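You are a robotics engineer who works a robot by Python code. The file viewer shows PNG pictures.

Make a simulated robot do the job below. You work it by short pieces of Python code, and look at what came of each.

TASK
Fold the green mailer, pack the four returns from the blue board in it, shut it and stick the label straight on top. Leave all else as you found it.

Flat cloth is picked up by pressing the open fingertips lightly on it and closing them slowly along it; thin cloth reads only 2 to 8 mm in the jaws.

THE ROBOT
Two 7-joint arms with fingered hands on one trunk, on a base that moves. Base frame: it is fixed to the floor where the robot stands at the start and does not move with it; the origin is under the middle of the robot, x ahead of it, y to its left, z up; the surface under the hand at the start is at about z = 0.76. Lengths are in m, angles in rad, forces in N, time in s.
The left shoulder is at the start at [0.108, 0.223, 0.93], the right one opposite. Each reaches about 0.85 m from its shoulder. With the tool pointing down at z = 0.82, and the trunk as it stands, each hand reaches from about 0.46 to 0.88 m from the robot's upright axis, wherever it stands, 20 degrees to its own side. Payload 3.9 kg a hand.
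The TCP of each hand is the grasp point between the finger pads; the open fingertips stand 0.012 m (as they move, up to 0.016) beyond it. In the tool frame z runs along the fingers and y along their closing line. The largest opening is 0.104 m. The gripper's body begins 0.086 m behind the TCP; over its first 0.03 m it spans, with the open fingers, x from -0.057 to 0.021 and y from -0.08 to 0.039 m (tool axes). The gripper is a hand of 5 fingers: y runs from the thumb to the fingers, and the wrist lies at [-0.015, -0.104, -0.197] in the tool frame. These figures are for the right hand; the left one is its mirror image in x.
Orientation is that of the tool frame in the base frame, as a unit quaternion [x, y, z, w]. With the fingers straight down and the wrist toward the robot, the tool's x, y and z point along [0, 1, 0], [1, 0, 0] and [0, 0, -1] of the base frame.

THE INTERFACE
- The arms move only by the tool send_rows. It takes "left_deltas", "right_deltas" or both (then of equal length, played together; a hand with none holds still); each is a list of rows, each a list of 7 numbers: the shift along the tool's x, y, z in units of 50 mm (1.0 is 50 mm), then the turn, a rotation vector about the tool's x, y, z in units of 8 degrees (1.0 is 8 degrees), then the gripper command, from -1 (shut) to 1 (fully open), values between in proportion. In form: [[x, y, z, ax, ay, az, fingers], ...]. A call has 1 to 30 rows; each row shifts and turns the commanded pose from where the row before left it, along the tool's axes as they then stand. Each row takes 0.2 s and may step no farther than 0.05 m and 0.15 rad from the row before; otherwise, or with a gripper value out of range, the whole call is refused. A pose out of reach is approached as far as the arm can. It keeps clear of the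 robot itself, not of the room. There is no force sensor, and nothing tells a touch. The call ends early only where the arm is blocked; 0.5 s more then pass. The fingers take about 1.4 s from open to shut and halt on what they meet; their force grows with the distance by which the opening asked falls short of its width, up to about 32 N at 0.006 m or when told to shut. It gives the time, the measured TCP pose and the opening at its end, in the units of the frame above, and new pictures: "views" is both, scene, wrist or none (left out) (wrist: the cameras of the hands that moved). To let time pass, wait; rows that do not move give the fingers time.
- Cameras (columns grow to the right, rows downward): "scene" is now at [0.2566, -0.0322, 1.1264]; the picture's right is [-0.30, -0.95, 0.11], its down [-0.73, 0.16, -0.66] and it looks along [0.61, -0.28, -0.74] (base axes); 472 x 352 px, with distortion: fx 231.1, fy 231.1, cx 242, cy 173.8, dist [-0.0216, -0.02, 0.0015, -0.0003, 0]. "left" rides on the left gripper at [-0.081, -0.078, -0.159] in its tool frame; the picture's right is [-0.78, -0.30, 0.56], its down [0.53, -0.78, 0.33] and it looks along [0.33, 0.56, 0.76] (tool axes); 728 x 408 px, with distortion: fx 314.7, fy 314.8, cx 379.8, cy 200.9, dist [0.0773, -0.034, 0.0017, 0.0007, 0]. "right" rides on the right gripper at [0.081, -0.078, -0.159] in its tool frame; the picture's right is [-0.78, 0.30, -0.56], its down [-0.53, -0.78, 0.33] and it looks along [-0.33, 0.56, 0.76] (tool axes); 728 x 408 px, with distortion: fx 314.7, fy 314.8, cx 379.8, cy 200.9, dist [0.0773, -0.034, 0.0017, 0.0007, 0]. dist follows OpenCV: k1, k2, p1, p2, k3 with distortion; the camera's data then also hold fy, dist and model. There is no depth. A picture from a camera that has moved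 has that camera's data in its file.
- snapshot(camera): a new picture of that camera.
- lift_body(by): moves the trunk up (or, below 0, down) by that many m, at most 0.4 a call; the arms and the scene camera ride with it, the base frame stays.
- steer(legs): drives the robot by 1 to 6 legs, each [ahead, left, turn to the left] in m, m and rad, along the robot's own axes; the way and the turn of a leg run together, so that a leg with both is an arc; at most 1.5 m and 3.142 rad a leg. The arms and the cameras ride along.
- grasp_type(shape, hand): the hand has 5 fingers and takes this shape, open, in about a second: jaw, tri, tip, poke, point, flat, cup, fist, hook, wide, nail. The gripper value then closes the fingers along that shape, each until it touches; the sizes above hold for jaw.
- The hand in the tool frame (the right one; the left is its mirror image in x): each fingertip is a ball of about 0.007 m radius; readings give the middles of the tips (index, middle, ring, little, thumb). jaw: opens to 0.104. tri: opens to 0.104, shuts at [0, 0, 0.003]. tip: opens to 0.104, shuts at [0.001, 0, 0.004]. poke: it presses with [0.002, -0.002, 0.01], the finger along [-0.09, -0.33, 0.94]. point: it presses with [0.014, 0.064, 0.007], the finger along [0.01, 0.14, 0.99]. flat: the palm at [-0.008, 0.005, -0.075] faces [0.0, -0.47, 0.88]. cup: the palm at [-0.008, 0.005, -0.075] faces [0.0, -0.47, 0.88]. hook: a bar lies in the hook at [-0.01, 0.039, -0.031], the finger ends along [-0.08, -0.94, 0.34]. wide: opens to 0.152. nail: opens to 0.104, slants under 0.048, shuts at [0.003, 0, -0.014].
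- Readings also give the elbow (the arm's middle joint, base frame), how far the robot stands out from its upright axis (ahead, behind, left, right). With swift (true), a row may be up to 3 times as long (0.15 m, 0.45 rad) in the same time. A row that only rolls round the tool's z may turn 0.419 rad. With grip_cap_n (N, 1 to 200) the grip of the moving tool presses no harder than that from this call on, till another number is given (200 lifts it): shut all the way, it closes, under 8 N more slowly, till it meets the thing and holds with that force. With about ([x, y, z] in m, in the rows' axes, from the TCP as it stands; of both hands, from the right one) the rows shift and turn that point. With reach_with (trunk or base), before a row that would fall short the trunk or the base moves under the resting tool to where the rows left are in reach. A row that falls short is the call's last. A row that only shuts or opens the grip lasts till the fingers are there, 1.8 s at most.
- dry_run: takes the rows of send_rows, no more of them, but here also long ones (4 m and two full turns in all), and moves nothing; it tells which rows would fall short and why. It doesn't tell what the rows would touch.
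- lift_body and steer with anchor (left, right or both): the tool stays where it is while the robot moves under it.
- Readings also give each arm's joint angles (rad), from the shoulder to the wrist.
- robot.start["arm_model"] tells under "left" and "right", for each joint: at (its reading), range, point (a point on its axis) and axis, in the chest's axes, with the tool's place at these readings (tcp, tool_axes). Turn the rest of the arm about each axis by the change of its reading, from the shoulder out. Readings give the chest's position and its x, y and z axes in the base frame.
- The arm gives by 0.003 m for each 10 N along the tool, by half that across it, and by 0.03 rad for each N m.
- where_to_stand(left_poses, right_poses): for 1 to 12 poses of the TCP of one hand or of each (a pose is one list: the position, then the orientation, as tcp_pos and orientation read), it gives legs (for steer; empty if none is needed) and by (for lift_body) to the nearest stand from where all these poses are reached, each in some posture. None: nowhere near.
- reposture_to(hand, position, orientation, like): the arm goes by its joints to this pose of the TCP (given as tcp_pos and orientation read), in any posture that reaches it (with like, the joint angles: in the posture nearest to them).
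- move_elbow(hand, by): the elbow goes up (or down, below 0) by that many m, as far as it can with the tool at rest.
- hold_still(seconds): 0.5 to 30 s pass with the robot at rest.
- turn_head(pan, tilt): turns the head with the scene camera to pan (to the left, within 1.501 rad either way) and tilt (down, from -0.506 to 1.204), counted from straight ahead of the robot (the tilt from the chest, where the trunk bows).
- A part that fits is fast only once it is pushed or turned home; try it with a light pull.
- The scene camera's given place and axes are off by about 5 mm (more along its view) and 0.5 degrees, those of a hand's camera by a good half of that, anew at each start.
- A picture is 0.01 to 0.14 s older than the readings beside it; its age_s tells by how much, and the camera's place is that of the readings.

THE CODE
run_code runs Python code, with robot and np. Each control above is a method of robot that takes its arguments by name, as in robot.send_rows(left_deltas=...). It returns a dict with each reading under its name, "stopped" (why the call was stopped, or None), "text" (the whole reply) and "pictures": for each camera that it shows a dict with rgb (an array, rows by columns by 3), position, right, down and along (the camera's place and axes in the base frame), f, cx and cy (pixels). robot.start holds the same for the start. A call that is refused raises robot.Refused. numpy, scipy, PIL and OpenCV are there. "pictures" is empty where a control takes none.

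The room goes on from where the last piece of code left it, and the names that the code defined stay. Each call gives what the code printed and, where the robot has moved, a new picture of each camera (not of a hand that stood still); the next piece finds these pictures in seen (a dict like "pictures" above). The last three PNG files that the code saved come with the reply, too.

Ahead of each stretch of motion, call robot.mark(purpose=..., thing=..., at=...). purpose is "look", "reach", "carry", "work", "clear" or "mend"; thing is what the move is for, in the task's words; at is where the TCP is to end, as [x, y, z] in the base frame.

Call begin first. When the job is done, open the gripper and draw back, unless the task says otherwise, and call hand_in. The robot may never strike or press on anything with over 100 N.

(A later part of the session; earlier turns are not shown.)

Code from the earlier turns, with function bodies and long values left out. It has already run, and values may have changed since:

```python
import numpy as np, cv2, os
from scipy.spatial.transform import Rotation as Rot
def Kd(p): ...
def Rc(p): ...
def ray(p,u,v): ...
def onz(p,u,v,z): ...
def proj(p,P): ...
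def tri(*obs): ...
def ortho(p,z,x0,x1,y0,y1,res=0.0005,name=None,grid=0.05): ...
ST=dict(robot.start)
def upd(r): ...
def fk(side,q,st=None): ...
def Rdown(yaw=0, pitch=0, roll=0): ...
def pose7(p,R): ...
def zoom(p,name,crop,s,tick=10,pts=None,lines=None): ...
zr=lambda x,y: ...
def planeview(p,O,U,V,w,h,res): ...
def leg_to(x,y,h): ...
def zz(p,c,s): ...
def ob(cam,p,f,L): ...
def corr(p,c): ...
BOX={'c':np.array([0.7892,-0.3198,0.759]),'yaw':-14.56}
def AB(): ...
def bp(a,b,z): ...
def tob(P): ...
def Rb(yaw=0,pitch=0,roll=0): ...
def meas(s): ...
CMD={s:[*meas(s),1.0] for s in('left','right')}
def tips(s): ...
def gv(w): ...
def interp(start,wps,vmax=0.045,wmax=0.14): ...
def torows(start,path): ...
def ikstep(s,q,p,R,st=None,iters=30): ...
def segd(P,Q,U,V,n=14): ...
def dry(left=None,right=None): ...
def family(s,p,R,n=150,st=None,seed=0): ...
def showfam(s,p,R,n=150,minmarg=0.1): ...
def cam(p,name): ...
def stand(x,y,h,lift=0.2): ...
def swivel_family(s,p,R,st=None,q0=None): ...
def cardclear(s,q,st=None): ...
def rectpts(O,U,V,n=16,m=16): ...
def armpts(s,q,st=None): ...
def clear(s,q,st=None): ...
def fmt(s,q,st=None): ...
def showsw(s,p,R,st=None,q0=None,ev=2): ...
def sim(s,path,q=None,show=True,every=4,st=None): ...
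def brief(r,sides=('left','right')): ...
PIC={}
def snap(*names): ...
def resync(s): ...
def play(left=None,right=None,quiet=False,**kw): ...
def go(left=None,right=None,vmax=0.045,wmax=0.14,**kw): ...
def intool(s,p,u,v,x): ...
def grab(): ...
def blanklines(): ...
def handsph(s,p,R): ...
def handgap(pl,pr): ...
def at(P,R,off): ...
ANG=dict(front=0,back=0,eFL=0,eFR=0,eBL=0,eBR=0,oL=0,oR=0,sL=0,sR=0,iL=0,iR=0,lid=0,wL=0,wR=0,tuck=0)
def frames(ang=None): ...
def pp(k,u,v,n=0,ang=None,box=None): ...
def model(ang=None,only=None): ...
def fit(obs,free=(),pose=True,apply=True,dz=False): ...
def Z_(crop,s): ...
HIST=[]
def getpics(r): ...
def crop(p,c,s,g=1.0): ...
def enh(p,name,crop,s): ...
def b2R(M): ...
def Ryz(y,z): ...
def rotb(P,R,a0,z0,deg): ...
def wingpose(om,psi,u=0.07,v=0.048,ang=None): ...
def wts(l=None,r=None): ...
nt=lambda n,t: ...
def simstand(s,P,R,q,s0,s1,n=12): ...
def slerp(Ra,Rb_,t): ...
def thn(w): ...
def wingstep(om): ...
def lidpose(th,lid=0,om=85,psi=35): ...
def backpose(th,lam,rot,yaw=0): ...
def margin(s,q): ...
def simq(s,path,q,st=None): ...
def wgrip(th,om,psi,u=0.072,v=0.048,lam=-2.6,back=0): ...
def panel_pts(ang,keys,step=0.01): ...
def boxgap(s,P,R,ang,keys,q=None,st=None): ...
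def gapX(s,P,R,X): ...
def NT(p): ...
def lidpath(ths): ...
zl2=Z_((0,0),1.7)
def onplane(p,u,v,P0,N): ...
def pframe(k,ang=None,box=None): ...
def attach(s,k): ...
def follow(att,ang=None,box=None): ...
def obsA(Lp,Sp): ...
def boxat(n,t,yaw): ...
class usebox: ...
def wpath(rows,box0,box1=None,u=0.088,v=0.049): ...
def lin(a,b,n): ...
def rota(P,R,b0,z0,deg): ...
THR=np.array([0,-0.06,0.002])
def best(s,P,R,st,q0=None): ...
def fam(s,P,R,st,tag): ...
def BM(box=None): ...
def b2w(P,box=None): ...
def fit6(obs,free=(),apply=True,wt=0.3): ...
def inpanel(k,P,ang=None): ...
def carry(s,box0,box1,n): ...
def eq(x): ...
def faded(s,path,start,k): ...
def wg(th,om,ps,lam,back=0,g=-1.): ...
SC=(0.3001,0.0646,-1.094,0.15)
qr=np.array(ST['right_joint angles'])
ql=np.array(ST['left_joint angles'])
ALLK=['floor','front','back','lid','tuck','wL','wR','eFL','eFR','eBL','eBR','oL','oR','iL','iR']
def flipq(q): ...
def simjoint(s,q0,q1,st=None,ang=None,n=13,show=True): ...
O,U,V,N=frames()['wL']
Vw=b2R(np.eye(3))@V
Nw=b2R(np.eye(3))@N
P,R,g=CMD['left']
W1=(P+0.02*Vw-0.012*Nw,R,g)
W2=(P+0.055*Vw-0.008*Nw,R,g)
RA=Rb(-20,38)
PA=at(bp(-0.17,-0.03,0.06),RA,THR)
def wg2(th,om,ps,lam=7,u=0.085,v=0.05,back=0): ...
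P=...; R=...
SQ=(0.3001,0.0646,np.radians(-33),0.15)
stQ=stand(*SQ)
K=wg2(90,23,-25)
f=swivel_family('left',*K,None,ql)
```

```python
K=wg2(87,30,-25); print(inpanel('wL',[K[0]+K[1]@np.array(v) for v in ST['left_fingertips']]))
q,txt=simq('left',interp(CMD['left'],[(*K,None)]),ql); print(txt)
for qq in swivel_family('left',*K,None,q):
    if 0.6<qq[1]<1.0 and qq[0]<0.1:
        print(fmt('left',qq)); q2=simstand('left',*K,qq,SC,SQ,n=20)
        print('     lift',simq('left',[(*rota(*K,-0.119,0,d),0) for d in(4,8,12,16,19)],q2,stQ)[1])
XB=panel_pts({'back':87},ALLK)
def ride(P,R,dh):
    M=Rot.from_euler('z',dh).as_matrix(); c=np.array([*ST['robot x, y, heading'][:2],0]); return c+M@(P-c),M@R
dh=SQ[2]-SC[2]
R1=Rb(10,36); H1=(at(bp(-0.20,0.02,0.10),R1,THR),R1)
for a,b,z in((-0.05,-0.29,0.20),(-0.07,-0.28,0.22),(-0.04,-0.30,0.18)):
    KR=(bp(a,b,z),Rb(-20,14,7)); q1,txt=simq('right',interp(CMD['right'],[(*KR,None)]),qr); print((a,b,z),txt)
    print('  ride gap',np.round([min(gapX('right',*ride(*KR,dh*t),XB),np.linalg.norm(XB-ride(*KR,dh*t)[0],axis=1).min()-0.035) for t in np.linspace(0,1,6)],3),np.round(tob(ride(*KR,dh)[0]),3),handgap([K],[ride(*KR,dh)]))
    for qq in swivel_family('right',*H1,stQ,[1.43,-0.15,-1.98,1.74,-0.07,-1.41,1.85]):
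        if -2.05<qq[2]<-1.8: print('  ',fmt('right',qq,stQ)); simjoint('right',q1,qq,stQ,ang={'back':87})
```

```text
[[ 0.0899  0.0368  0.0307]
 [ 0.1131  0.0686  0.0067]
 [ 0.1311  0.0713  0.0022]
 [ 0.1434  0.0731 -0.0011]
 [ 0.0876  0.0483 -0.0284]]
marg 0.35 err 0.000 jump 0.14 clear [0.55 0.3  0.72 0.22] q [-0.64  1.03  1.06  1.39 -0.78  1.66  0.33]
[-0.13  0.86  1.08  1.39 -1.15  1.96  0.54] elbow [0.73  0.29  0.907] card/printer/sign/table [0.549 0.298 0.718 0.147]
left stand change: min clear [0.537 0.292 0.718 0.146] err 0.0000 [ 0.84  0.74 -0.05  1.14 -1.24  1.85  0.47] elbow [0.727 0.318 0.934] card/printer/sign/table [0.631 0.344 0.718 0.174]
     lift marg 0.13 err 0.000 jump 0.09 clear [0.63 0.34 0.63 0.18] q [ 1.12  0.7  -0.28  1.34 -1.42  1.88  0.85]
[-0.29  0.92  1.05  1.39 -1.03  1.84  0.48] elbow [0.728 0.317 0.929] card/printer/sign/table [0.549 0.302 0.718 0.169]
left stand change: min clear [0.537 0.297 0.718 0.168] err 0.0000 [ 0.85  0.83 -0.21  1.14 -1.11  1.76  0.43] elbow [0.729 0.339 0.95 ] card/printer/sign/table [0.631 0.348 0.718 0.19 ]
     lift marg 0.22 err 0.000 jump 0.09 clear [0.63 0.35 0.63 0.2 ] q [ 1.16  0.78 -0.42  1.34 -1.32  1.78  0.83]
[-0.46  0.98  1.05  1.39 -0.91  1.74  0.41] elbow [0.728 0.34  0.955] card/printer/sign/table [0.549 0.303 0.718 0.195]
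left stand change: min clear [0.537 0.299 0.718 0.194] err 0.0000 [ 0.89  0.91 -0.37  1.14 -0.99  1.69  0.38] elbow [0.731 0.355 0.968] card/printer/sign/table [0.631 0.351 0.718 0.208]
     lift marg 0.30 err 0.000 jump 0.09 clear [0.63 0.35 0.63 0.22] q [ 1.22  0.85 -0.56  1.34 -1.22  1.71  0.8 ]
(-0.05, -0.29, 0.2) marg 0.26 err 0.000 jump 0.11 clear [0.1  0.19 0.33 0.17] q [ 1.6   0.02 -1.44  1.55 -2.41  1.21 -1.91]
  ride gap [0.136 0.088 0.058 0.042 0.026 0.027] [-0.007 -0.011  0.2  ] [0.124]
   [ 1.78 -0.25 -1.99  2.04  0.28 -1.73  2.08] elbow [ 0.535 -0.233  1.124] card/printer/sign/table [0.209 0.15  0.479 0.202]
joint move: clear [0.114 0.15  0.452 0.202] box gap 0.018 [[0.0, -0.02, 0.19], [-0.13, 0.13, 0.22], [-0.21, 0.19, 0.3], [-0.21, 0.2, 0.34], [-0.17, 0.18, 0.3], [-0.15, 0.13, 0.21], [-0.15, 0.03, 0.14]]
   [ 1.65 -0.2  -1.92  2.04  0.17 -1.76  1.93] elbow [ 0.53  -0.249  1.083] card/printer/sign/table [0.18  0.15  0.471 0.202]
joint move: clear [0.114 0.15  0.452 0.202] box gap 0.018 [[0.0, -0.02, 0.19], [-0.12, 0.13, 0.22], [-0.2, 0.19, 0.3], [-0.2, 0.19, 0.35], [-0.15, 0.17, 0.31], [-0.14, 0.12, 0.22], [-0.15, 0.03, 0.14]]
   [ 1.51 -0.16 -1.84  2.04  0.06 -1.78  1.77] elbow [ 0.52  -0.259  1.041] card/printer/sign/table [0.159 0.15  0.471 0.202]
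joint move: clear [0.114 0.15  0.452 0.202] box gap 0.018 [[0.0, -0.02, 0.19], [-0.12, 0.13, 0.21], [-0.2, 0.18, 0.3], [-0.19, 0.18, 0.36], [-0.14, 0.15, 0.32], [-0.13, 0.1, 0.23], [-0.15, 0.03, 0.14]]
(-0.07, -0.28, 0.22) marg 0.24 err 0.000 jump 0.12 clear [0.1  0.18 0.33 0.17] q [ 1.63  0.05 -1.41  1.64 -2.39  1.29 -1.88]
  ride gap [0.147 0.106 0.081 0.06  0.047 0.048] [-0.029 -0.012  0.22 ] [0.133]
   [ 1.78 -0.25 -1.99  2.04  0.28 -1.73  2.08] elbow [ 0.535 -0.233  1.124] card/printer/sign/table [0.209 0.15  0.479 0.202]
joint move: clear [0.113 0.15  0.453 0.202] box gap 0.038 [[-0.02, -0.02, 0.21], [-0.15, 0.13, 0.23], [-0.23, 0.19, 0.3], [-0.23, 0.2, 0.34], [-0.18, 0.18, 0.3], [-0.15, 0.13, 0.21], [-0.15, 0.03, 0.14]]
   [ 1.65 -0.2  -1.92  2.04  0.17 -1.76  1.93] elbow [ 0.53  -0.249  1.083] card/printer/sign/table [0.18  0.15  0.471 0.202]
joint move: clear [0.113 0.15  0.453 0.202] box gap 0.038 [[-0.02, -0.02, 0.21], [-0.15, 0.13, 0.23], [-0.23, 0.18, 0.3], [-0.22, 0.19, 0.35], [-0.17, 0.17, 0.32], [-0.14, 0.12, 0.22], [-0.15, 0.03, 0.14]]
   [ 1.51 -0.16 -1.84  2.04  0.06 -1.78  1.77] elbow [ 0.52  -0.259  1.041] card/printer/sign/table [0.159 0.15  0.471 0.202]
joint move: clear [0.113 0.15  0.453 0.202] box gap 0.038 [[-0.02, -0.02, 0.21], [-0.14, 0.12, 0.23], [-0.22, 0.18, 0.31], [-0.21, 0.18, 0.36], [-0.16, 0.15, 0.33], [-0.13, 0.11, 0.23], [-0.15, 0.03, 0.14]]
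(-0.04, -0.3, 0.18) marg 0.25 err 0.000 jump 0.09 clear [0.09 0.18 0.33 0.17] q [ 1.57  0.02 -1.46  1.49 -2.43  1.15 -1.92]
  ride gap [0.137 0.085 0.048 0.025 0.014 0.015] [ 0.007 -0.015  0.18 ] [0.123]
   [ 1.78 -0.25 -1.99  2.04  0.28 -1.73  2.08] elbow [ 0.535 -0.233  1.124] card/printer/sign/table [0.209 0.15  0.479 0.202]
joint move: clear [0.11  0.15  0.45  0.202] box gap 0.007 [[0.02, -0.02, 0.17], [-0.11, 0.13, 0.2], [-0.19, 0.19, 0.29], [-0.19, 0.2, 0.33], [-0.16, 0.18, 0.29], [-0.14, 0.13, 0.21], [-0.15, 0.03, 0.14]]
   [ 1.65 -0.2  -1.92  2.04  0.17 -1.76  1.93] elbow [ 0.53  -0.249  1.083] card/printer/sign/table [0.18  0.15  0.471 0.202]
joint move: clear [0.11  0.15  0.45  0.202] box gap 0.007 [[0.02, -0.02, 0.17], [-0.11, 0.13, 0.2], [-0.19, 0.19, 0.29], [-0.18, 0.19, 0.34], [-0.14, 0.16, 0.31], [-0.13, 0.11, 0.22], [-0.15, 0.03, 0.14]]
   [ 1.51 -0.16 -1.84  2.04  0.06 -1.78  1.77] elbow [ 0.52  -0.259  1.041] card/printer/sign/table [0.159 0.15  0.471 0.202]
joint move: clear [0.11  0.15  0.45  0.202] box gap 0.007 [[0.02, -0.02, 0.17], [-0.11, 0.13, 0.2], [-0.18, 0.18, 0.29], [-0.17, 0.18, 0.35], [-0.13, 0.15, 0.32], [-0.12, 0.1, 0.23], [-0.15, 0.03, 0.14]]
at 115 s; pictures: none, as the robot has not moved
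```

```python
Pm,Rm=meas('left'); Lq=PIC['left']
for nm,px in(('tip',(668,527)),('tip end',(668,498)),('joint',(690,595)),('joint out',(710,600)),('joint back',(660,638)),('prox in',(620,535)),('prox mid',(600,580)),('mcp',(565,600)),('index tip',(612,358)),('index j',(590,322))):
    X=onplane(Lq,*zl2(*px),Pm,Rm[:,0]); print(nm,np.round(Rm.T@(X-Pm),4))
KR=(bp(-0.07,-0.28,0.22),Rb(-20,14,7)); q1,txt=simq('right',interp(CMD['right'],[(*KR,None)]),qr)
for h in(-33,-28):
  stQ=stand(0.3001,0.0646,np.radians(h),0.15); S0=ride(*KR,np.radians(h)-SC[2]); print('heading',h)
  for yaw in(-15,0,15,30):
    for pit,roll in((30,0),(30,18),(38,18),(30,30),(40,35)):
        R=Rb(yaw,pit,roll); P=at(bp(-0.135,0.0,0.025),R,[0,-0.031,-0.014])
        print((yaw,pit,roll),simq('right',interp([*S0,0],[(P,R,0)]),q1,stQ)[1])
```

```text
tip [ 0.     -0.0346 -0.0144]
tip end [-0.     -0.0246 -0.0083]
joint [ 0.     -0.054  -0.0144]
joint out [ 0.     -0.0555 -0.0036]
joint back [-0.     -0.0635 -0.0356]
prox in [ 0.     -0.0388 -0.0409]
prox mid [-0.     -0.0502 -0.0537]
mcp [ 0.     -0.0542 -0.067 ]
index tip [-0.     0.03  -0.015]
index j [ 0.      0.0441 -0.0227]
heading -33
(-15, 30, 0) marg 0.02 err 0.000 jump 0.30 clear [0.12 0.1  0.46 0.1 ] q [ 1.45 -0.31 -2.04  1.61 -2.84  1.83 -1.02]
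(-15, 30, 18) marg 0.02 err 0.000 jump 0.36 clear [0.1  0.07 0.46 0.09] q [ 1.7  -0.32 -2.28  1.77 -2.81  1.58 -0.51]
(-15, 38, 18) marg 0.01 err 0.037 jump 0.53 clear [0.1  0.07 0.46 0.11] q [ 1.71 -0.27 -2.24  1.83 -2.84  1.65 -0.59]
(-15, 30, 30) marg 0.01 err 0.029 jump 0.63 clear [0.08 0.06 0.46 0.11] q [ 1.82 -0.31 -2.34  1.85 -2.84  1.45 -0.29]
(-15, 40, 35) marg 0.03 err 0.067 jump 1.04 clear [0.09 0.07 0.45 0.12] q [ 1.89 -0.36 -2.37  1.89 -2.84  1.54 -0.22]
(0, 30, 0) marg 0.06 err 0.000 jump 0.32 clear [0.11 0.09 0.46 0.1 ] q [ 1.66 -0.31 -2.21  1.74 -2.8   1.57 -0.9 ]
(0, 30, 18) marg 0.02 err 0.029 jump 0.62 clear [0.08 0.07 0.46 0.11] q [ 1.9  -0.3  -2.37  1.86 -2.84  1.27 -0.46]
(0, 38, 18) marg 0.02 err 0.080 jump 0.83 clear [0.08 0.09 0.46 0.14] q [ 1.84 -0.14 -2.19  1.92 -2.84  1.33 -0.73]
(0, 30, 30) marg 0.08 err 0.088 jump 0.93 clear [0.07 0.11 0.46 0.16] q [ 1.95 -0.18 -2.2   1.91 -2.78  1.14 -0.55]
(0, 40, 35) marg 0.03 err 0.150 jump 0.40 clear [0.08 0.16 0.46 0.2 ] q [ 1.61  0.14 -1.76  1.92 -2.83  1.04 -1.23]
(15, 30, 0) marg 0.00 err 0.000 jump 0.35 clear [0.09 0.07 0.45 0.1 ] q [ 1.91 -0.4  -2.41  1.82 -2.86  1.28 -0.66]
(15, 30, 18) marg 0.00 err 0.069 jump 0.65 clear [0.07 0.11 0.46 0.14] q [ 1.71 -0.04 -2.06  1.81 -2.86  1.   -1.07]
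(15, 38, 18) marg 0.05 err 0.123 jump 0.29 clear [0.07 0.16 0.45 0.2 ] q [ 1.65  0.1  -1.81  1.91 -2.81  1.03 -1.38]
(15, 30, 30) marg 0.14 err 0.100 jump 0.38 clear [0.06 0.13 0.46 0.14] q [ 1.6   0.14 -1.9   1.73 -2.72  0.61 -1.32]
(15, 40, 35) marg 0.13 err 0.131 jump 0.24 clear [0.03 0.14 0.45 0.15] q [ 1.48  0.24 -1.79  1.69 -2.74  0.4  -1.48]
(30, 30, 0) marg 0.03 err 0.069 jump 0.34 clear [0.08 0.13 0.45 0.17] q [ 1.62  0.04 -1.88  1.85 -2.83  1.02 -1.57]
(30, 30, 18) marg 0.03 err 0.006 jump 0.97 clear [0.05 0.02 0.46 0.05] q [ 0.52  0.09 -0.95  1.79 -2.78  0.73 -2.82]
(30, 38, 18) marg 0.07 err 0.063 jump 0.61 clear [0.02 0.01 0.46 0.04] q [ 0.43  0.1  -0.92  1.8  -2.77  0.55 -2.93]
(30, 30, 30) marg 0.10 err 0.000 jump 0.33 clear [0.03 0.04 0.46 0.09] q [ 0.94  0.29 -1.4   1.71 -2.73  0.35 -2.21]
(30, 40, 35) marg 0.02 err 0.000 jump 0.32 clear [0.03 0.02 0.46 0.07] q [ 0.87  0.32 -1.39  1.65 -2.84  0.08 -2.19]
heading -28
(-15, 30, 0) marg 0.01 err 0.000 jump 0.24 clear [0.14 0.11 0.44 0.1 ] q [ 1.47 -0.24 -2.05  1.67 -2.81  1.88 -0.97]
(-15, 30, 18) marg 0.01 err 0.000 jump 0.36 clear [0.12 0.07 0.44 0.09] q [ 1.69 -0.24 -2.28  1.83 -2.82  1.65 -0.5 ]
(-15, 38, 18) marg 0.01 err 0.000 jump 0.52 clear [0.12 0.07 0.44 0.09] q [ 1.71 -0.36 -2.39  1.8  -2.81  1.75 -0.4 ]
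(-15, 30, 30) marg 0.00 err 0.000 jump 0.63 clear [0.1  0.04 0.44 0.09] q [ 1.87 -0.4  -2.53  1.88 -2.84  1.51 -0.02]
(-15, 40, 35) marg 0.01 err 0.069 jump 0.92 clear [0.12 0.07 0.44 0.12] q [ 1.87 -0.25 -2.38  1.95 -2.85  1.59 -0.23]
(0, 30, 0) marg 0.06 err 0.000 jump 0.32 clear [0.13 0.09 0.44 0.1 ] q [ 1.66 -0.23 -2.2   1.79 -2.8   1.63 -0.88]
(0, 30, 18) marg 0.06 err 0.023 jump 0.62 clear [0.11 0.07 0.44 0.11] q [ 1.93 -0.31 -2.43  1.9  -2.81  1.34 -0.35]
(0, 38, 18) marg 0.01 err 0.025 jump 0.80 clear [0.1  0.06 0.44 0.1 ] q [ 1.91 -0.39 -2.49  1.9  -2.85  1.51 -0.29]
(0, 30, 30) marg 0.07 err 0.091 jump 1.02 clear [0.09 0.11 0.44 0.16] q [ 2.02 -0.1  -2.28  2.   -2.79  1.13 -0.45]
(0, 40, 35) marg 0.02 err 0.152 jump 0.41 clear [0.09 0.16 0.44 0.21] q [ 1.61  0.2  -1.77  1.96 -2.84  1.11 -1.23]
(15, 30, 0) marg 0.01 err 0.000 jump 0.34 clear [0.12 0.07 0.44 0.1 ] q [ 1.9  -0.32 -2.43  1.87 -2.85  1.35 -0.65]
(15, 30, 18) marg 0.00 err 0.076 jump 0.90 clear [0.09 0.12 0.44 0.16] q [ 1.76  0.06 -2.04  1.93 -2.86  1.08 -1.05]
(15, 38, 18) marg 0.05 err 0.124 jump 0.29 clear [0.09 0.16 0.43 0.2 ] q [ 1.65  0.16 -1.82  1.96 -2.82  1.11 -1.34]
(15, 30, 30) marg 0.13 err 0.105 jump 0.30 clear [0.04 0.13 0.44 0.15] q [ 1.64  0.21 -1.93  1.81 -2.73  0.7  -1.24]
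(15, 40, 35) marg 0.01 err 0.031 jump 0.85 clear [0.06 0.   0.44 0.02] q [ 0.24  0.09 -0.73  1.83 -2.67  0.42 -3.  ]
(30, 30, 0) marg 0.03 err 0.071 jump 0.34 clear [0.1  0.13 0.44 0.17] q [ 1.62  0.12 -1.89  1.91 -2.83  1.08 -1.54]
(30, 30, 18) marg 0.01 err 0.008 jump 1.05 clear [0.06 0.02 0.44 0.04] q [ 0.43  0.11 -0.84  1.86 -2.81  0.76 -2.86]
(30, 38, 18) marg 0.00 err 0.059 jump 1.13 clear [0.03 0.01 0.44 0.03] q [ 0.34  0.11 -0.8   1.86 -2.78  0.59 -3.  ]
(30, 30, 30) marg 0.04 err 0.000 jump 0.33 clear [0.02 0.04 0.44 0.09] q [ 0.89  0.38 -1.34  1.78 -2.82  0.39 -2.14]
(30, 40, 35) marg 0.02 err 0.000 jump 0.44 clear [0.02 0.02 0.44 0.07] q [ 0.78  0.39 -1.28  1.72 -2.81  0.12 -2.27]
at 115 s; pictures: none, as the robot has not moved
```

```python
SQ=(0.3001,0.0646,np.radians(-32),0.15); stQ=stand(*SQ); dh=SQ[2]-SC[2]
XB=panel_pts({'back':90},ALLK,step=0.015)
def gapB(s,P,R,X): return min(gapX(s,P,R,X),np.linalg.norm(X-P,axis=1).min()-0.035)
RL=(CMD['right'][0]+[0,0,0.05],CMD['right'][1]); q1,_=simq('right',interp(CMD['right'],[(*RL,None)]),qr)
R1=Rb(8,36); P1=at(bp(-0.19,0.035,0.06),R1,THR); res=[]
for a in(-0.04,-0.08):
 for b in(-0.30,-0.25):
  for z in(0.17,0.23):
   for yaw,pit in((-20,20),(-20,35),(-35,30),(-5,25)):
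    KR=(bp(a,b,z),Rb(yaw,pit,0)); rg=min(gapB('right',*ride(*KR,dh*t),XB) for t in(0.6,0.8,1))
    if rg<0.035: continue
    for qq in swivel_family('right',*KR,None,flipq(q1))[::2]:
        if not(-2.3<qq[2]<-1.5) or qq[5]>0: continue
        mc=9;mg=9;dev=0;zmin=9
        for t in np.linspace(0,1,9):
            q=q1*(1-t)+qq*t; P,R,_,_=fk('right',q); mc=min(mc,clear('right',q)[0]); mg=min(mg,gapB('right',P,R,XB)); d=KR[0]-RL[0]; u=np.clip((P-RL[0])@d/(d@d),0,1); dev=max(dev,np.linalg.norm(P-RL[0]-u*d))
        res.append((dev,mg,mc,rg,(a,b,z,yaw,pit),qq,KR))
res=[r_ for r_ in res if r_[1]>0.04 and r_[2]>0.095]
for r_ in sorted(res,key=lambda x:x[0])[:8]:
    print(np.round(r_[:4],3),r_[4],np.round(r_[5],2)); print('     ',simq('right',interp([*ride(*r_[6],dh),0],[(P1,R1,0)]),r_[5],stQ)[1])
```

```text
[0.161 0.052 0.098 0.059] (-0.08, -0.25, 0.23, -5, 25) [ 2.28 -0.06 -2.1   1.8   0.67 -0.72  1.94]
      marg 0.05 err 0.000 jump 0.30 clear [0.23 0.13 0.5  0.16] q [ 1.77 -0.35 -2.11  1.92  0.3  -1.7   2.21]
[0.165 0.049 0.098 0.059] (-0.08, -0.25, 0.23, -5, 25) [ 2.04  0.05 -1.87  1.8   0.68 -0.9   1.63]
      marg 0.08 err 0.000 jump 0.25 clear [0.2  0.13 0.47 0.16] q [ 1.73 -0.33 -2.08  1.92  0.27 -1.72  2.16]
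[0.165 0.052 0.098 0.059] (-0.08, -0.25, 0.23, -5, 25) [ 2.48 -0.2  -2.28  1.8   0.58 -0.57  2.29]
      marg 0.00 err 0.000 jump 0.31 clear [0.25 0.13 0.51 0.16] q [ 1.85 -0.4  -2.15  1.92  0.38 -1.67  2.3 ]
[0.175 0.052 0.098 0.038] (-0.08, -0.3, 0.23, -5, 25) [ 2.15  0.11 -2.02  1.79  0.67 -0.72  1.71]
      marg 0.04 err 0.000 jump 0.25 clear [0.21 0.13 0.47 0.16] q [ 1.78 -0.36 -2.11  1.92  0.32 -1.7   2.22]
[0.175 0.052 0.098 0.038] (-0.08, -0.3, 0.23, -5, 25) [ 2.34 -0.01 -2.23  1.79  0.58 -0.57  2.05]
      marg 0.02 err 0.000 jump 0.27 clear [0.24 0.13 0.5  0.16] q [ 1.82 -0.38 -2.13  1.92  0.35 -1.68  2.27]
[0.176 0.051 0.098 0.059] (-0.08, -0.25, 0.23, -5, 25) [ 1.78  0.09 -1.61  1.8   0.62 -1.08  1.36]
      marg 0.19 err 0.000 jump 0.20 clear [0.14 0.13 0.45 0.16] q [ 1.48 -0.21 -1.94  1.92  0.04 -1.76  1.87]
[0.176 0.052 0.098 0.066] (-0.08, -0.25, 0.17, -5, 25) [ 2.26 -0.18 -2.27  1.8   0.45 -0.72  2.25]
      marg 0.00 err 0.000 jump 0.35 clear [0.25 0.13 0.51 0.16] q [ 1.85 -0.4  -2.15  1.92  0.38 -1.67  2.3 ]
[0.176 0.052 0.098 0.066] (-0.08, -0.25, 0.17, -5, 25) [ 2.05 -0.04 -2.06  1.8   0.5  -0.84  1.9 ]
      marg 0.03 err 0.000 jump 0.33 clear [0.22 0.13 0.48 0.16] q [ 1.81 -0.37 -2.13  1.92  0.34 -1.69  2.25]
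at 115 s; pictures: none, as the robot has not moved
```

```python
K=wg2(88,28,-25)
robot.mark(purpose='reach',thing='green mailer: lid wing',at=[float(v) for v in K[0]])
pl=interp(CMD['left'],[(*K,gv(0.036),2)])
r=play(left=pl,right=interp(CMD['right'],[(*RL,None,2)]))
r=play(left=[(*K,-1.0)],grip_cap_n=15,views='wrist')
ANG.update(back=88,lid=7,wL=26)
print(np.array(ST['left_fingertips'])[[0,4]]); print(inpanel('wL',tips('left')[[0,4]]))
zoom(PIC['left'],'l.png',(0,0,728,408),1.7,tick=0,lines=model())
```

```text
t 115.7 stopped None
left tcp(box) [0.0528 0.1339 0.1593] off mm(a,b,z) [-0.7 -0.  -1.9] rot [-0.004  0.     0.   ] w 0.035
    q [-0.625, 1.037, 1.042, 1.365, -0.784, 1.691, 0.283] clear [0.548 0.303 0.721 0.215]
right tcp(box) [-0.0061 -0.2906  0.0876] off mm(a,b,z) [ 0.2 -2.  -1. ] rot [-0.006  0.008  0.006] w 0.0253
    q [1.438, -0.093, -1.569, 1.271, -2.571, 0.991, -1.897] clear [0.098 0.198 0.322 0.18 ]
t 118.0 stopped None
left tcp(box) [0.0525 0.1334 0.1594] off mm(a,b,z) [-1.  -0.5 -1.8] rot [-0.002 -0.004  0.002] w 0.0
    q [-0.627, 1.037, 1.047, 1.37, -0.789, 1.689, 0.284] clear [0.549 0.303 0.721 0.217]
[[-0.0057  0.0017 -0.0155]
 [-0.003  -0.0131 -0.0158]]
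[[ 0.0824  0.0509  0.0095]
 [ 0.085   0.0506 -0.0053]]
at 118 s; pictures: scene, right, left, l.png
```

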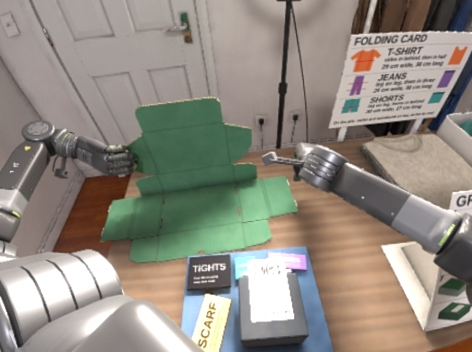

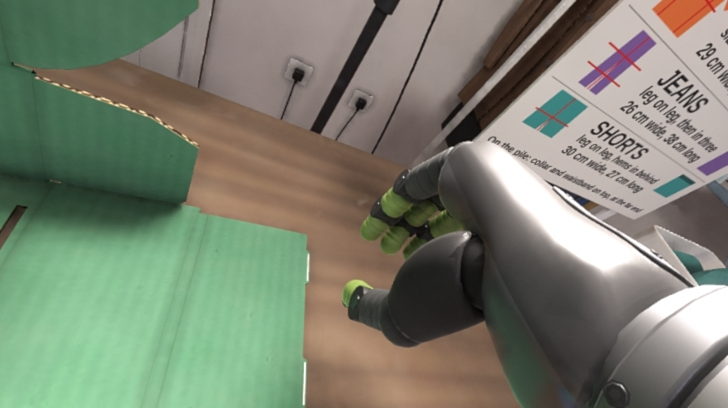

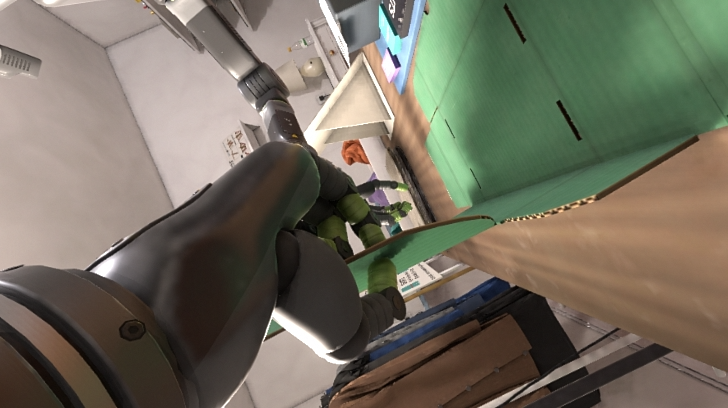

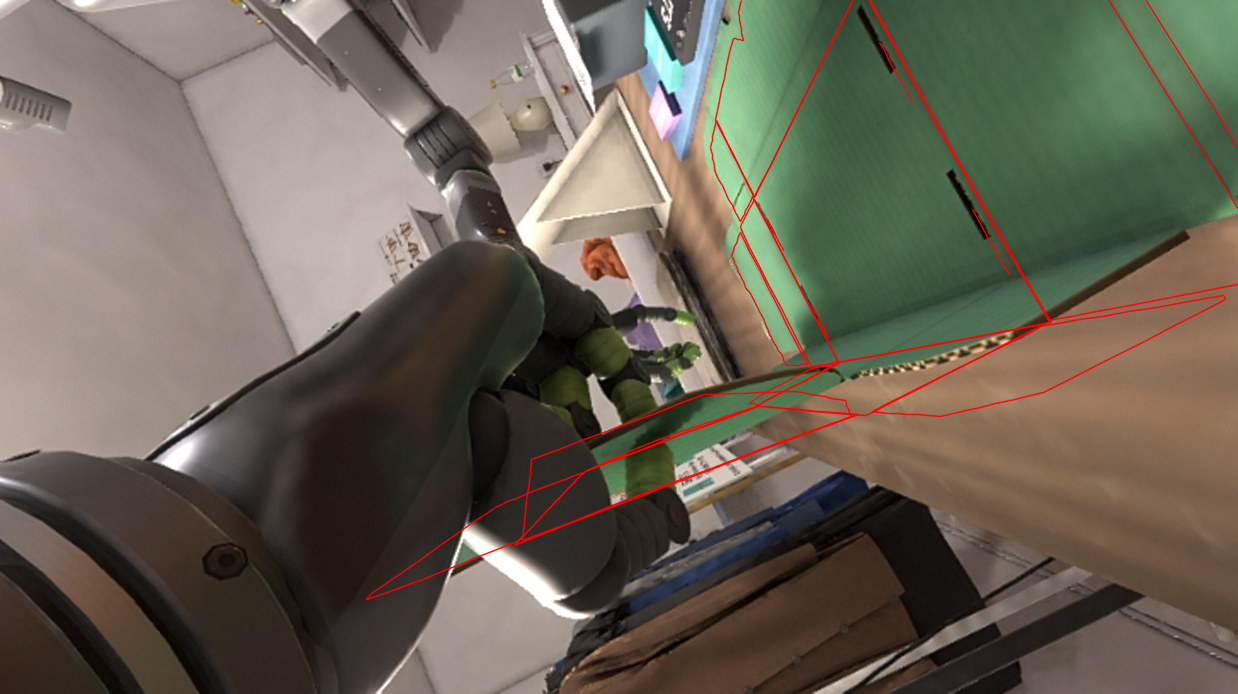

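```python
Lp,Rp,Sp=PIC['left'],PIC['right'],PIC['scene']
obs=[(Lp,'floor',0.1115,0.0555,*zl2(986,238)),(Lp,'floor',0.1115,0.0255,*zl2(950,172)),(Lp,'floor',0.1115,-0.0255,*zl2(891,71)),(Lp,'floor',0.1115,-0.0555,*zl2(859,8)),
     (Rp,'iR',0.0703,0.0766,307,234),(Rp,'oR',0.0774,0.0776,199,208),(Rp,'eBR',0.0584,0.071,198,146),(Rp,'eBR',0.004,0.071,186,203),(Rp,'floor',-0.1115,0.0555,22,206),
     (Lp,'lid',0.1083,0,*zl2(843,378)),(Lp,'eBL',0.0584,0.071,*zl2(1013,333)),(Lp,'eBL',0.004,0.071,*zl2(1186,231)),(Lp,'wL',(0.03,0.047),(0.061,0.07),*zl2(720,384),'l'),(Lp,'wL',(0.061,0.07),(0.116,0.07),*zl2(610,429),'l'),
     (Sp,'tuck',(-0.1,0.07),(0.1,0.07),145,105.5,'l'),(Sp,'tuck',(-0.1,0.07),(0.1,0.07),210,97,'l'),(Sp,'iL',-0.0703,0.0766,101,240)]
fit(obs,free=('back','lid','wL')); print(inpanel('wL',tips('left')[[0,4]]),NT(BOX['c']))
zoom(Sp,'s.png',(80,80,330,300),4.5,tick=0,lines=model()); zoom(Lp,'l.png',(0,0,728,408),1.7,tick=0,lines=model())
```

```text
box [ 0.8203 -0.0491  0.761 ] yaw -23.71 moved [-26.9  -2.9  -0. ] {'back': np.float64(90.9), 'lid': np.float64(-4.7), 'wL': np.float64(20.9)} res [ -7.1   0.5  -4.6   2.   -0.7  -2.    0.3  -2.3  27.   12.5   8.3  -4.    9.  -16.5   4.7  -8.8 -38.6 -19.5 -11.   -7.9 -14.4   4.1 -10.8  17.1  -2.4   2.
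  -0.3   2.7  -1.2  -2.8]
[[ 0.078   0.0545  0.0045]
 [ 0.0826  0.0568 -0.0097]] [0.789 0.229]
at 118 s; pictures: s.png, l.png
```

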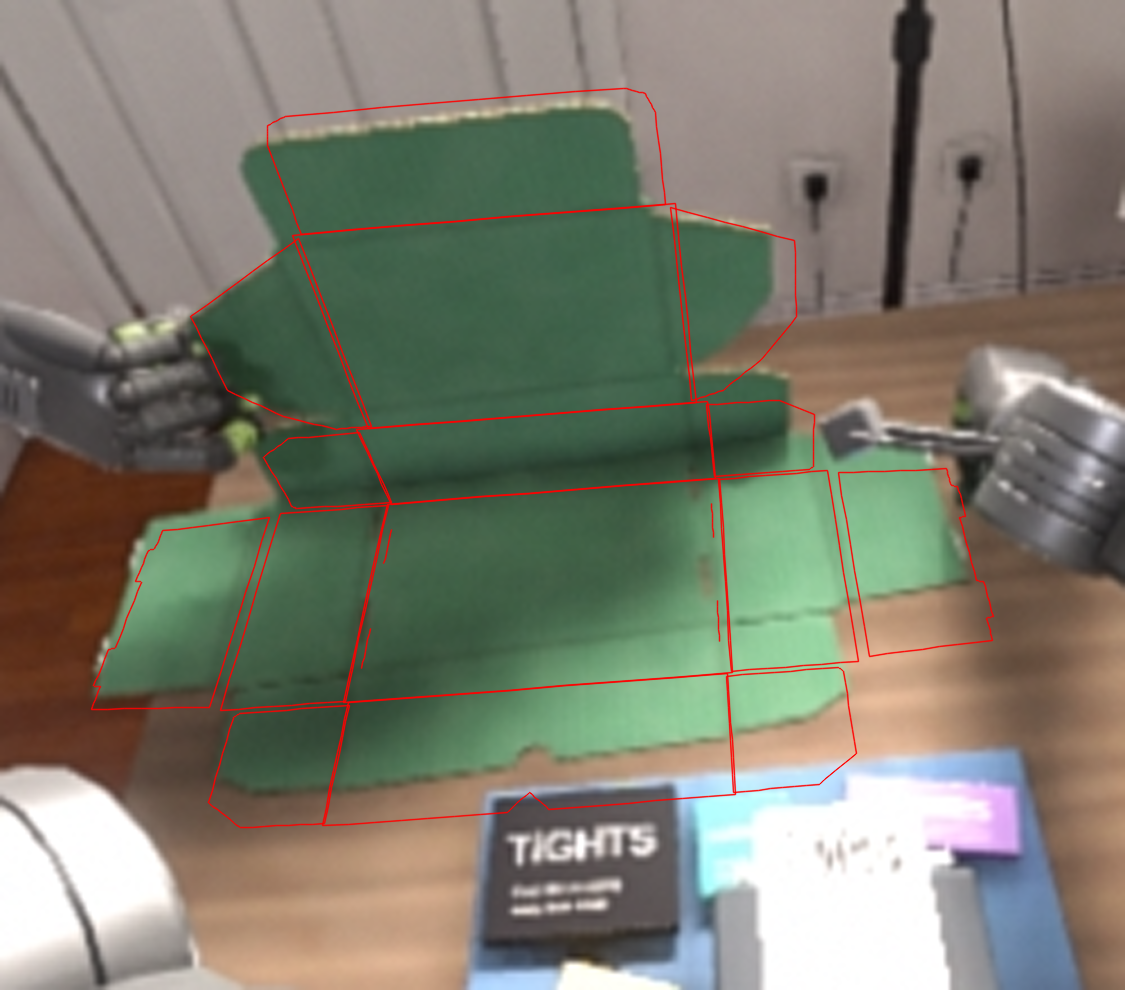

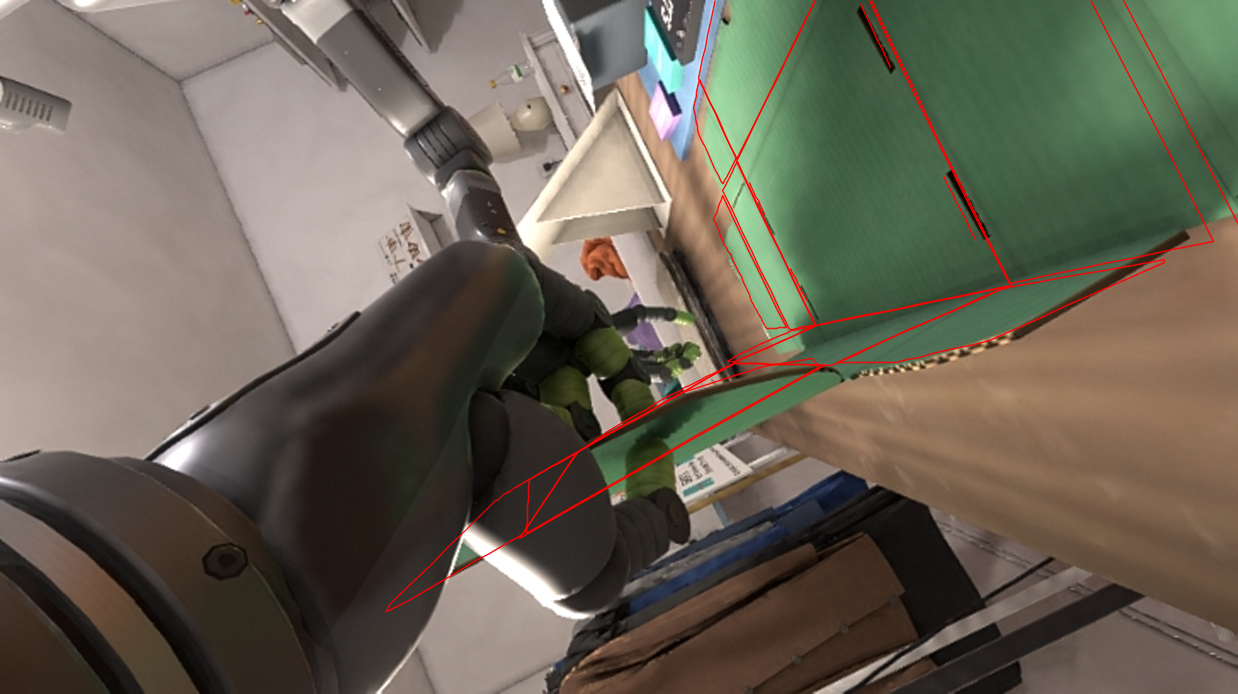

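```python
Sp,Rp=snap('scene','right'); BOX.update(boxat(0.80,0.234,-18)); ANG.update(back=90,lid=3)
obs=[(Lp,'floor',0.1115,0.0555,*zl2(986,238)),(Lp,'floor',0.1115,0.0255,*zl2(950,172)),(Lp,'floor',0.1115,-0.0255,*zl2(891,71)),(Lp,'floor',0.1115,-0.0555,*zl2(859,8)),
     (Rp,'iR',0.0703,0.0766,307,234),(Rp,'oR',0.0774,0.0776,199,208),(Rp,'eBR',0.0584,0.071,198,146),(Rp,'eBR',0.004,0.071,186,203),(Rp,'floor',-0.1115,0.0555,22,206),
     (Lp,'lid',0.1083,0,*zl2(843,378)),(Lp,'eBL',0.0584,0.071,*zl2(1013,333)),(Lp,'eBL',0.004,0.071,*zl2(1186,231)),(Lp,'wL',(0.03,0.047),(0.061,0.07),*zl2(720,384),'l'),(Lp,'wL',(0.061,0.07),(0.116,0.07),*zl2(610,429),'l'),
     (Sp,'tuck',(-0.1,0.07),(0.1,0.07),145,105.5,'l'),(Sp,'tuck',(-0.1,0.07),(0.1,0.07),210,97,'l'),(Sp,'iL',-0.0703,0.0766,101,240)]
fit(obs,free=('back','lid','wL')); print(inpanel('wL',tips('left')[[0,4]]),NT(BOX['c']))
zoom(Sp,'s.png',(80,80,330,300),4.5,tick=0,lines=model()); zoom(Lp,'l.png',(0,0,728,408),1.7,tick=0,lines=model())
```

```text
box [ 0.831  -0.0528  0.761 ] yaw -18.28 moved [ 0.6 -5.3 -0. ] {'back': np.float64(85.4), 'lid': np.float64(4.4), 'wL': np.float64(19.7)} res [-1.6 -0.7 -1.9  1.4 -1.5  0.6 -1.9  3.4 -2.1  0.8 -2.  -0.3 -1.9  0.5 -3.  -2.6 -1.3  1.1 -1.2  2.7 -3.2  1.1 -0.7  1.5  0.  -0.  -0.   0.  -0.7  1.9]
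[[ 0.0795  0.0485  0.0074]
 [ 0.0833  0.0496 -0.0071]] [0.8   0.229]
at 118 s; pictures: s.png, l.png
```

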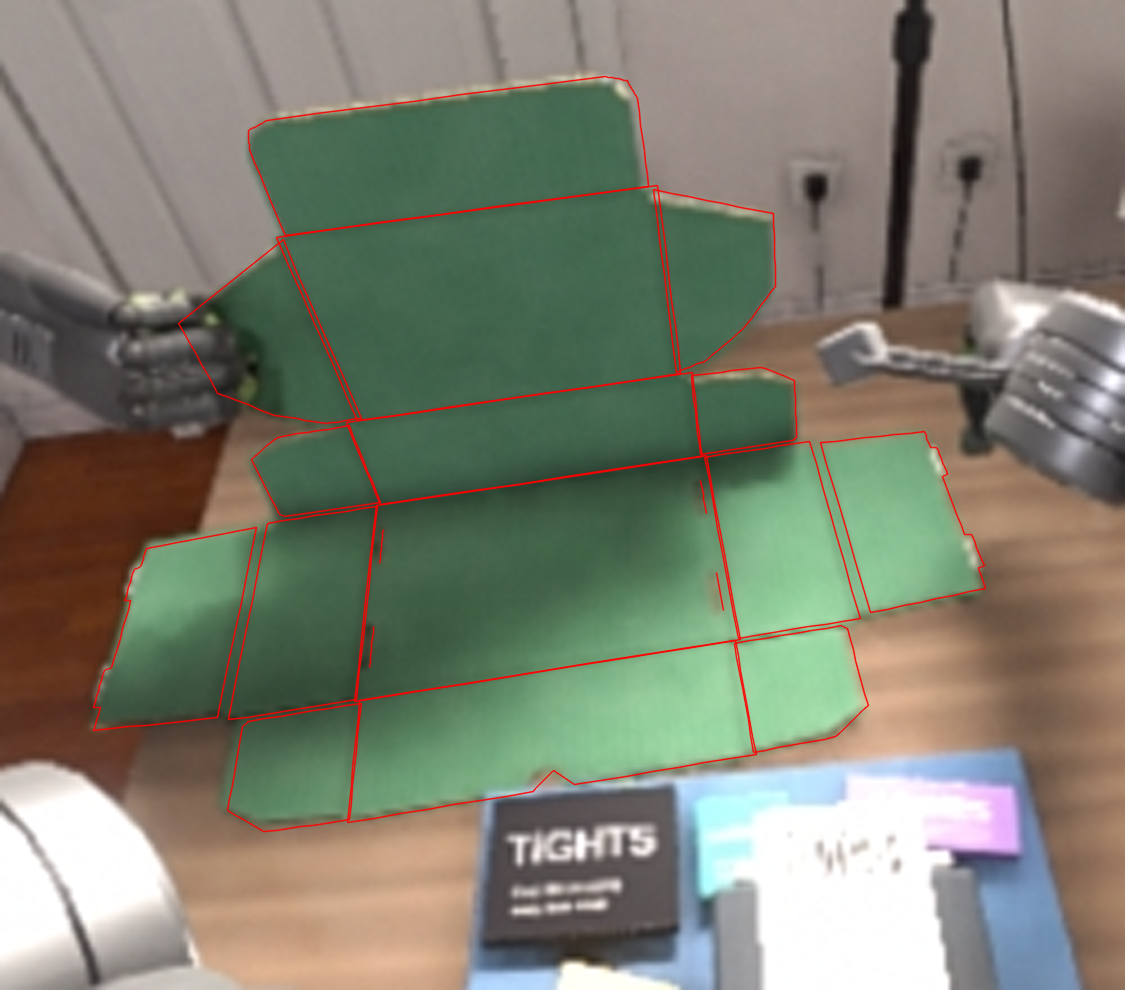

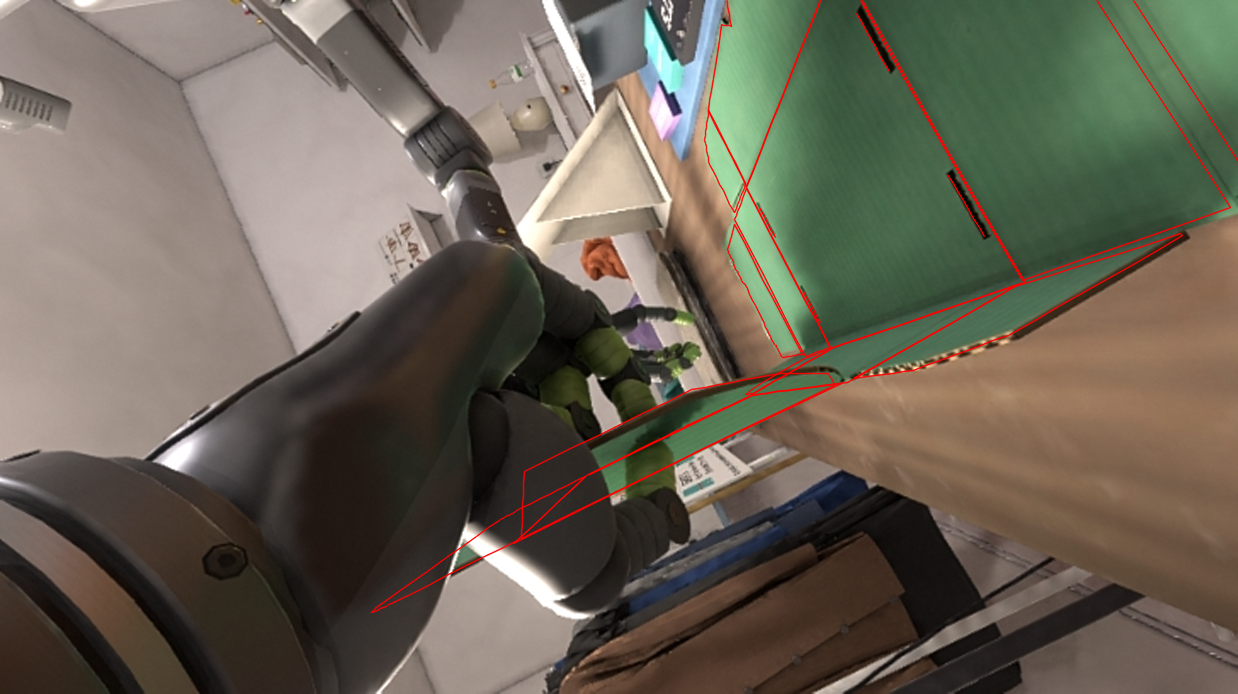

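```python
XB=panel_pts({},ALLK,step=0.012); q1=np.array(ST['right_joint angles'])
KR=(bp(-0.075,-0.25,0.23),Rb(-6,25,0))
f=swivel_family('right',*KR,None,[1.9,0.07,-1.74,1.8,0.65,-1.0,1.5]); qq=min(f,key=lambda q:abs(q[2]+1.72)); print(fmt('right',qq))
mg=min(gapB('right',*fk('right',q1*(1-t)+qq*t)[:2],XB) for t in np.linspace(0,1,15)); simjoint('right',q1,qq)
rg=[round(gapB('right',*ride(*KR,dh*t),XB),3) for t in np.linspace(0,1,6)]; print(mg,rg)
def repost(s,P,R,q=None):
    kw={'like':[float(v) for v in q]} if q is not None else {}
    r=upd(robot.reposture_to(hand=s,position=[float(v) for v in P],orientation=[float(v) for v in Rot.from_matrix(R).as_quat()],**kw))
    CMD[s]=[np.array(P),R,CMD[s][2]]; brief(r,(s,)); return r
if mg>0.035 and min(rg)>0.035:
    robot.mark(purpose='reach',thing='green mailer: front wall',at=[float(v) for v in bp(-0.1,0.035,0.06)])
    r=repost('right',*KR,qq); print(r['text'][:300])
```

```text
[ 1.91  0.1  -1.74  1.83  0.66 -0.99  1.49] elbow [ 0.255 -0.356  1.182] card/printer/sign/table [0.187 0.249 0.418 0.311]
joint move: clear [0.098 0.199 0.322 0.18 ] box gap 0.056 [[0.0, -0.29, 0.09], [-0.01, -0.16, 0.15], [-0.02, -0.1, 0.25], [-0.01, -0.12, 0.33], [-0.0, -0.17, 0.34], [-0.02, -0.22, 0.29], [-0.08, -0.25, 0.23]]
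0.05133230446375148 [np.float64(0.147), np.float64(0.116), np.float64(0.097), 0.082, 0.079, 0.083]
t 122.8 stopped None
right tcp(box) [-0.0762 -0.2503  0.2295] off mm(a,b,z) [-1.2 -0.3 -0.5] rot [ 0.001 -0.002 -0.004] w 0.0253
    q [1.84, 0.105, -1.681, 1.824, 0.634, -1.035, 1.431] clear [0.182 0.249 0.42  0.312]
clock: 122.8
left_tcp_pos: [0.9408, 0.053, 0.9205]
left_orientation: [0.617, -0.557, 0.442, 0.336]
left_grip_width: 0.0
left_shape: nail
left_fingertips: [[-0.0057, 0.0017, -0.0155], [0.0093, -0.0019, -0.0581], [0.024, -0.0027, -0.0624], [0.037, -0.0051, -0.0711], [-0.0015, -0.0127, -0.0146]]
left_j
at 123 s; pictures: scene, right
```

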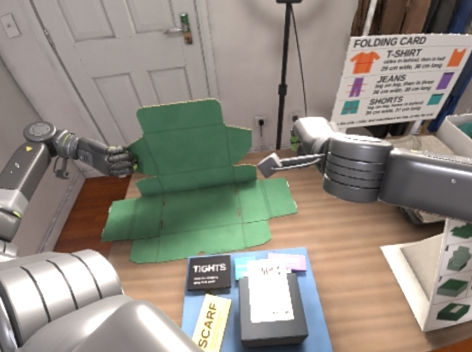

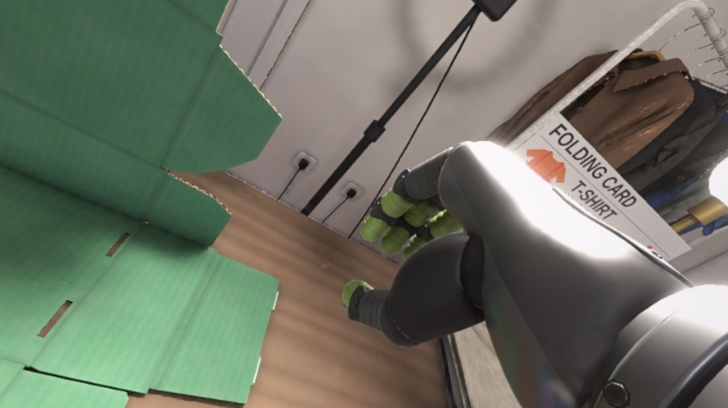

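```python
print(ST['chest position'],ST['robot x, y, heading'],ST['left_joint angles'])
robot.mark(purpose='reach',thing='green mailer: front wall',at=[float(v) for v in bp(-0.1,0.035,0.06)])
L_before=meas('left')
r=upd(robot.move_elbow(hand='left',by=-0.045)); print(r['stopped'],ST['left_joint angles'],ST['left_elbow'])
q2=simstand('left',*meas('left'),np.array(ST['left_joint angles']),SC,SQ,n=20)
if q2[1]<1.3:
    r=upd(robot.steer(legs=[[0.,0.,float(SQ[2]-ST['robot x, y, heading'][2])]],anchor='left')); print(r['stopped'],ST['robot x, y, heading'],ST['chest position'])
    print('left moved',np.round((meas('left')[0]-L_before[0])*1000,1),np.round(Rot.from_matrix(meas('left')[1]@L_before[1].T).as_rotvec(),3))
    resync('right')
    r=upd(robot.turn_head(pan=0.36,tilt=0.72)); getpics(r); brief(r)
    Sp,Lp,Rp=snap('scene','left','right')
    zoom(Sp,'s.png',(100,60,400,320),3.6,tick=0,lines=model()); zoom(Lp,'l.png',(0,0,728,408),1.7,tick=0,lines=model()); zoom(Rp,'r.png',(0,0,728,408),1.7,tick=0,lines=model())
```

```text
[0.299, 0.0701, 1.1121] [0.3001, 0.0646, -1.094] [-0.625, 1.038, 1.033, 1.361, -0.787, 1.688, 0.278]
None [-0.318, 0.939, 1.045, 1.367, -1.004, 1.855, 0.421] [0.7241, 0.3182, 0.936]
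left stand change: min clear [0.537 0.298 0.718 0.174] err 0.0000 [ 0.89  0.82 -0.26  1.1  -1.11  1.78  0.38] elbow [0.73  0.338 0.954] card/printer/sign/table [0.633 0.35  0.718 0.194]
None [0.2987, 0.068, -0.559] [0.2979, 0.0676, 1.1084]
left moved [ 0.2  0.3 -0.3] [-0.004 -0.002 -0.001]
t 129.7 stopped None
left tcp(box) [0.0728 0.1365 0.1597] off mm(a,b,z) [ 1.   1.2 -1.5] rot [-0.003 -0.008  0.003] w 0.0
    q [0.92, 0.794, -0.283, 1.04, -1.129, 1.792, 0.356] clear [0.641 0.354 0.721 0.198]
right tcp(box) [-0.0405  0.0165  0.2297] off mm(a,b,z) [ 0.1 -0.2 -0.1] rot [ 0.002 -0.001 -0.001] w 0.0253
    q [1.848, 0.101, -1.674, 1.824, 0.642, -1.042, 1.426] clear [0.163 0.264 0.469 0.311]
at 130 s; pictures: scene, right, s.png, l.png, r.png
```

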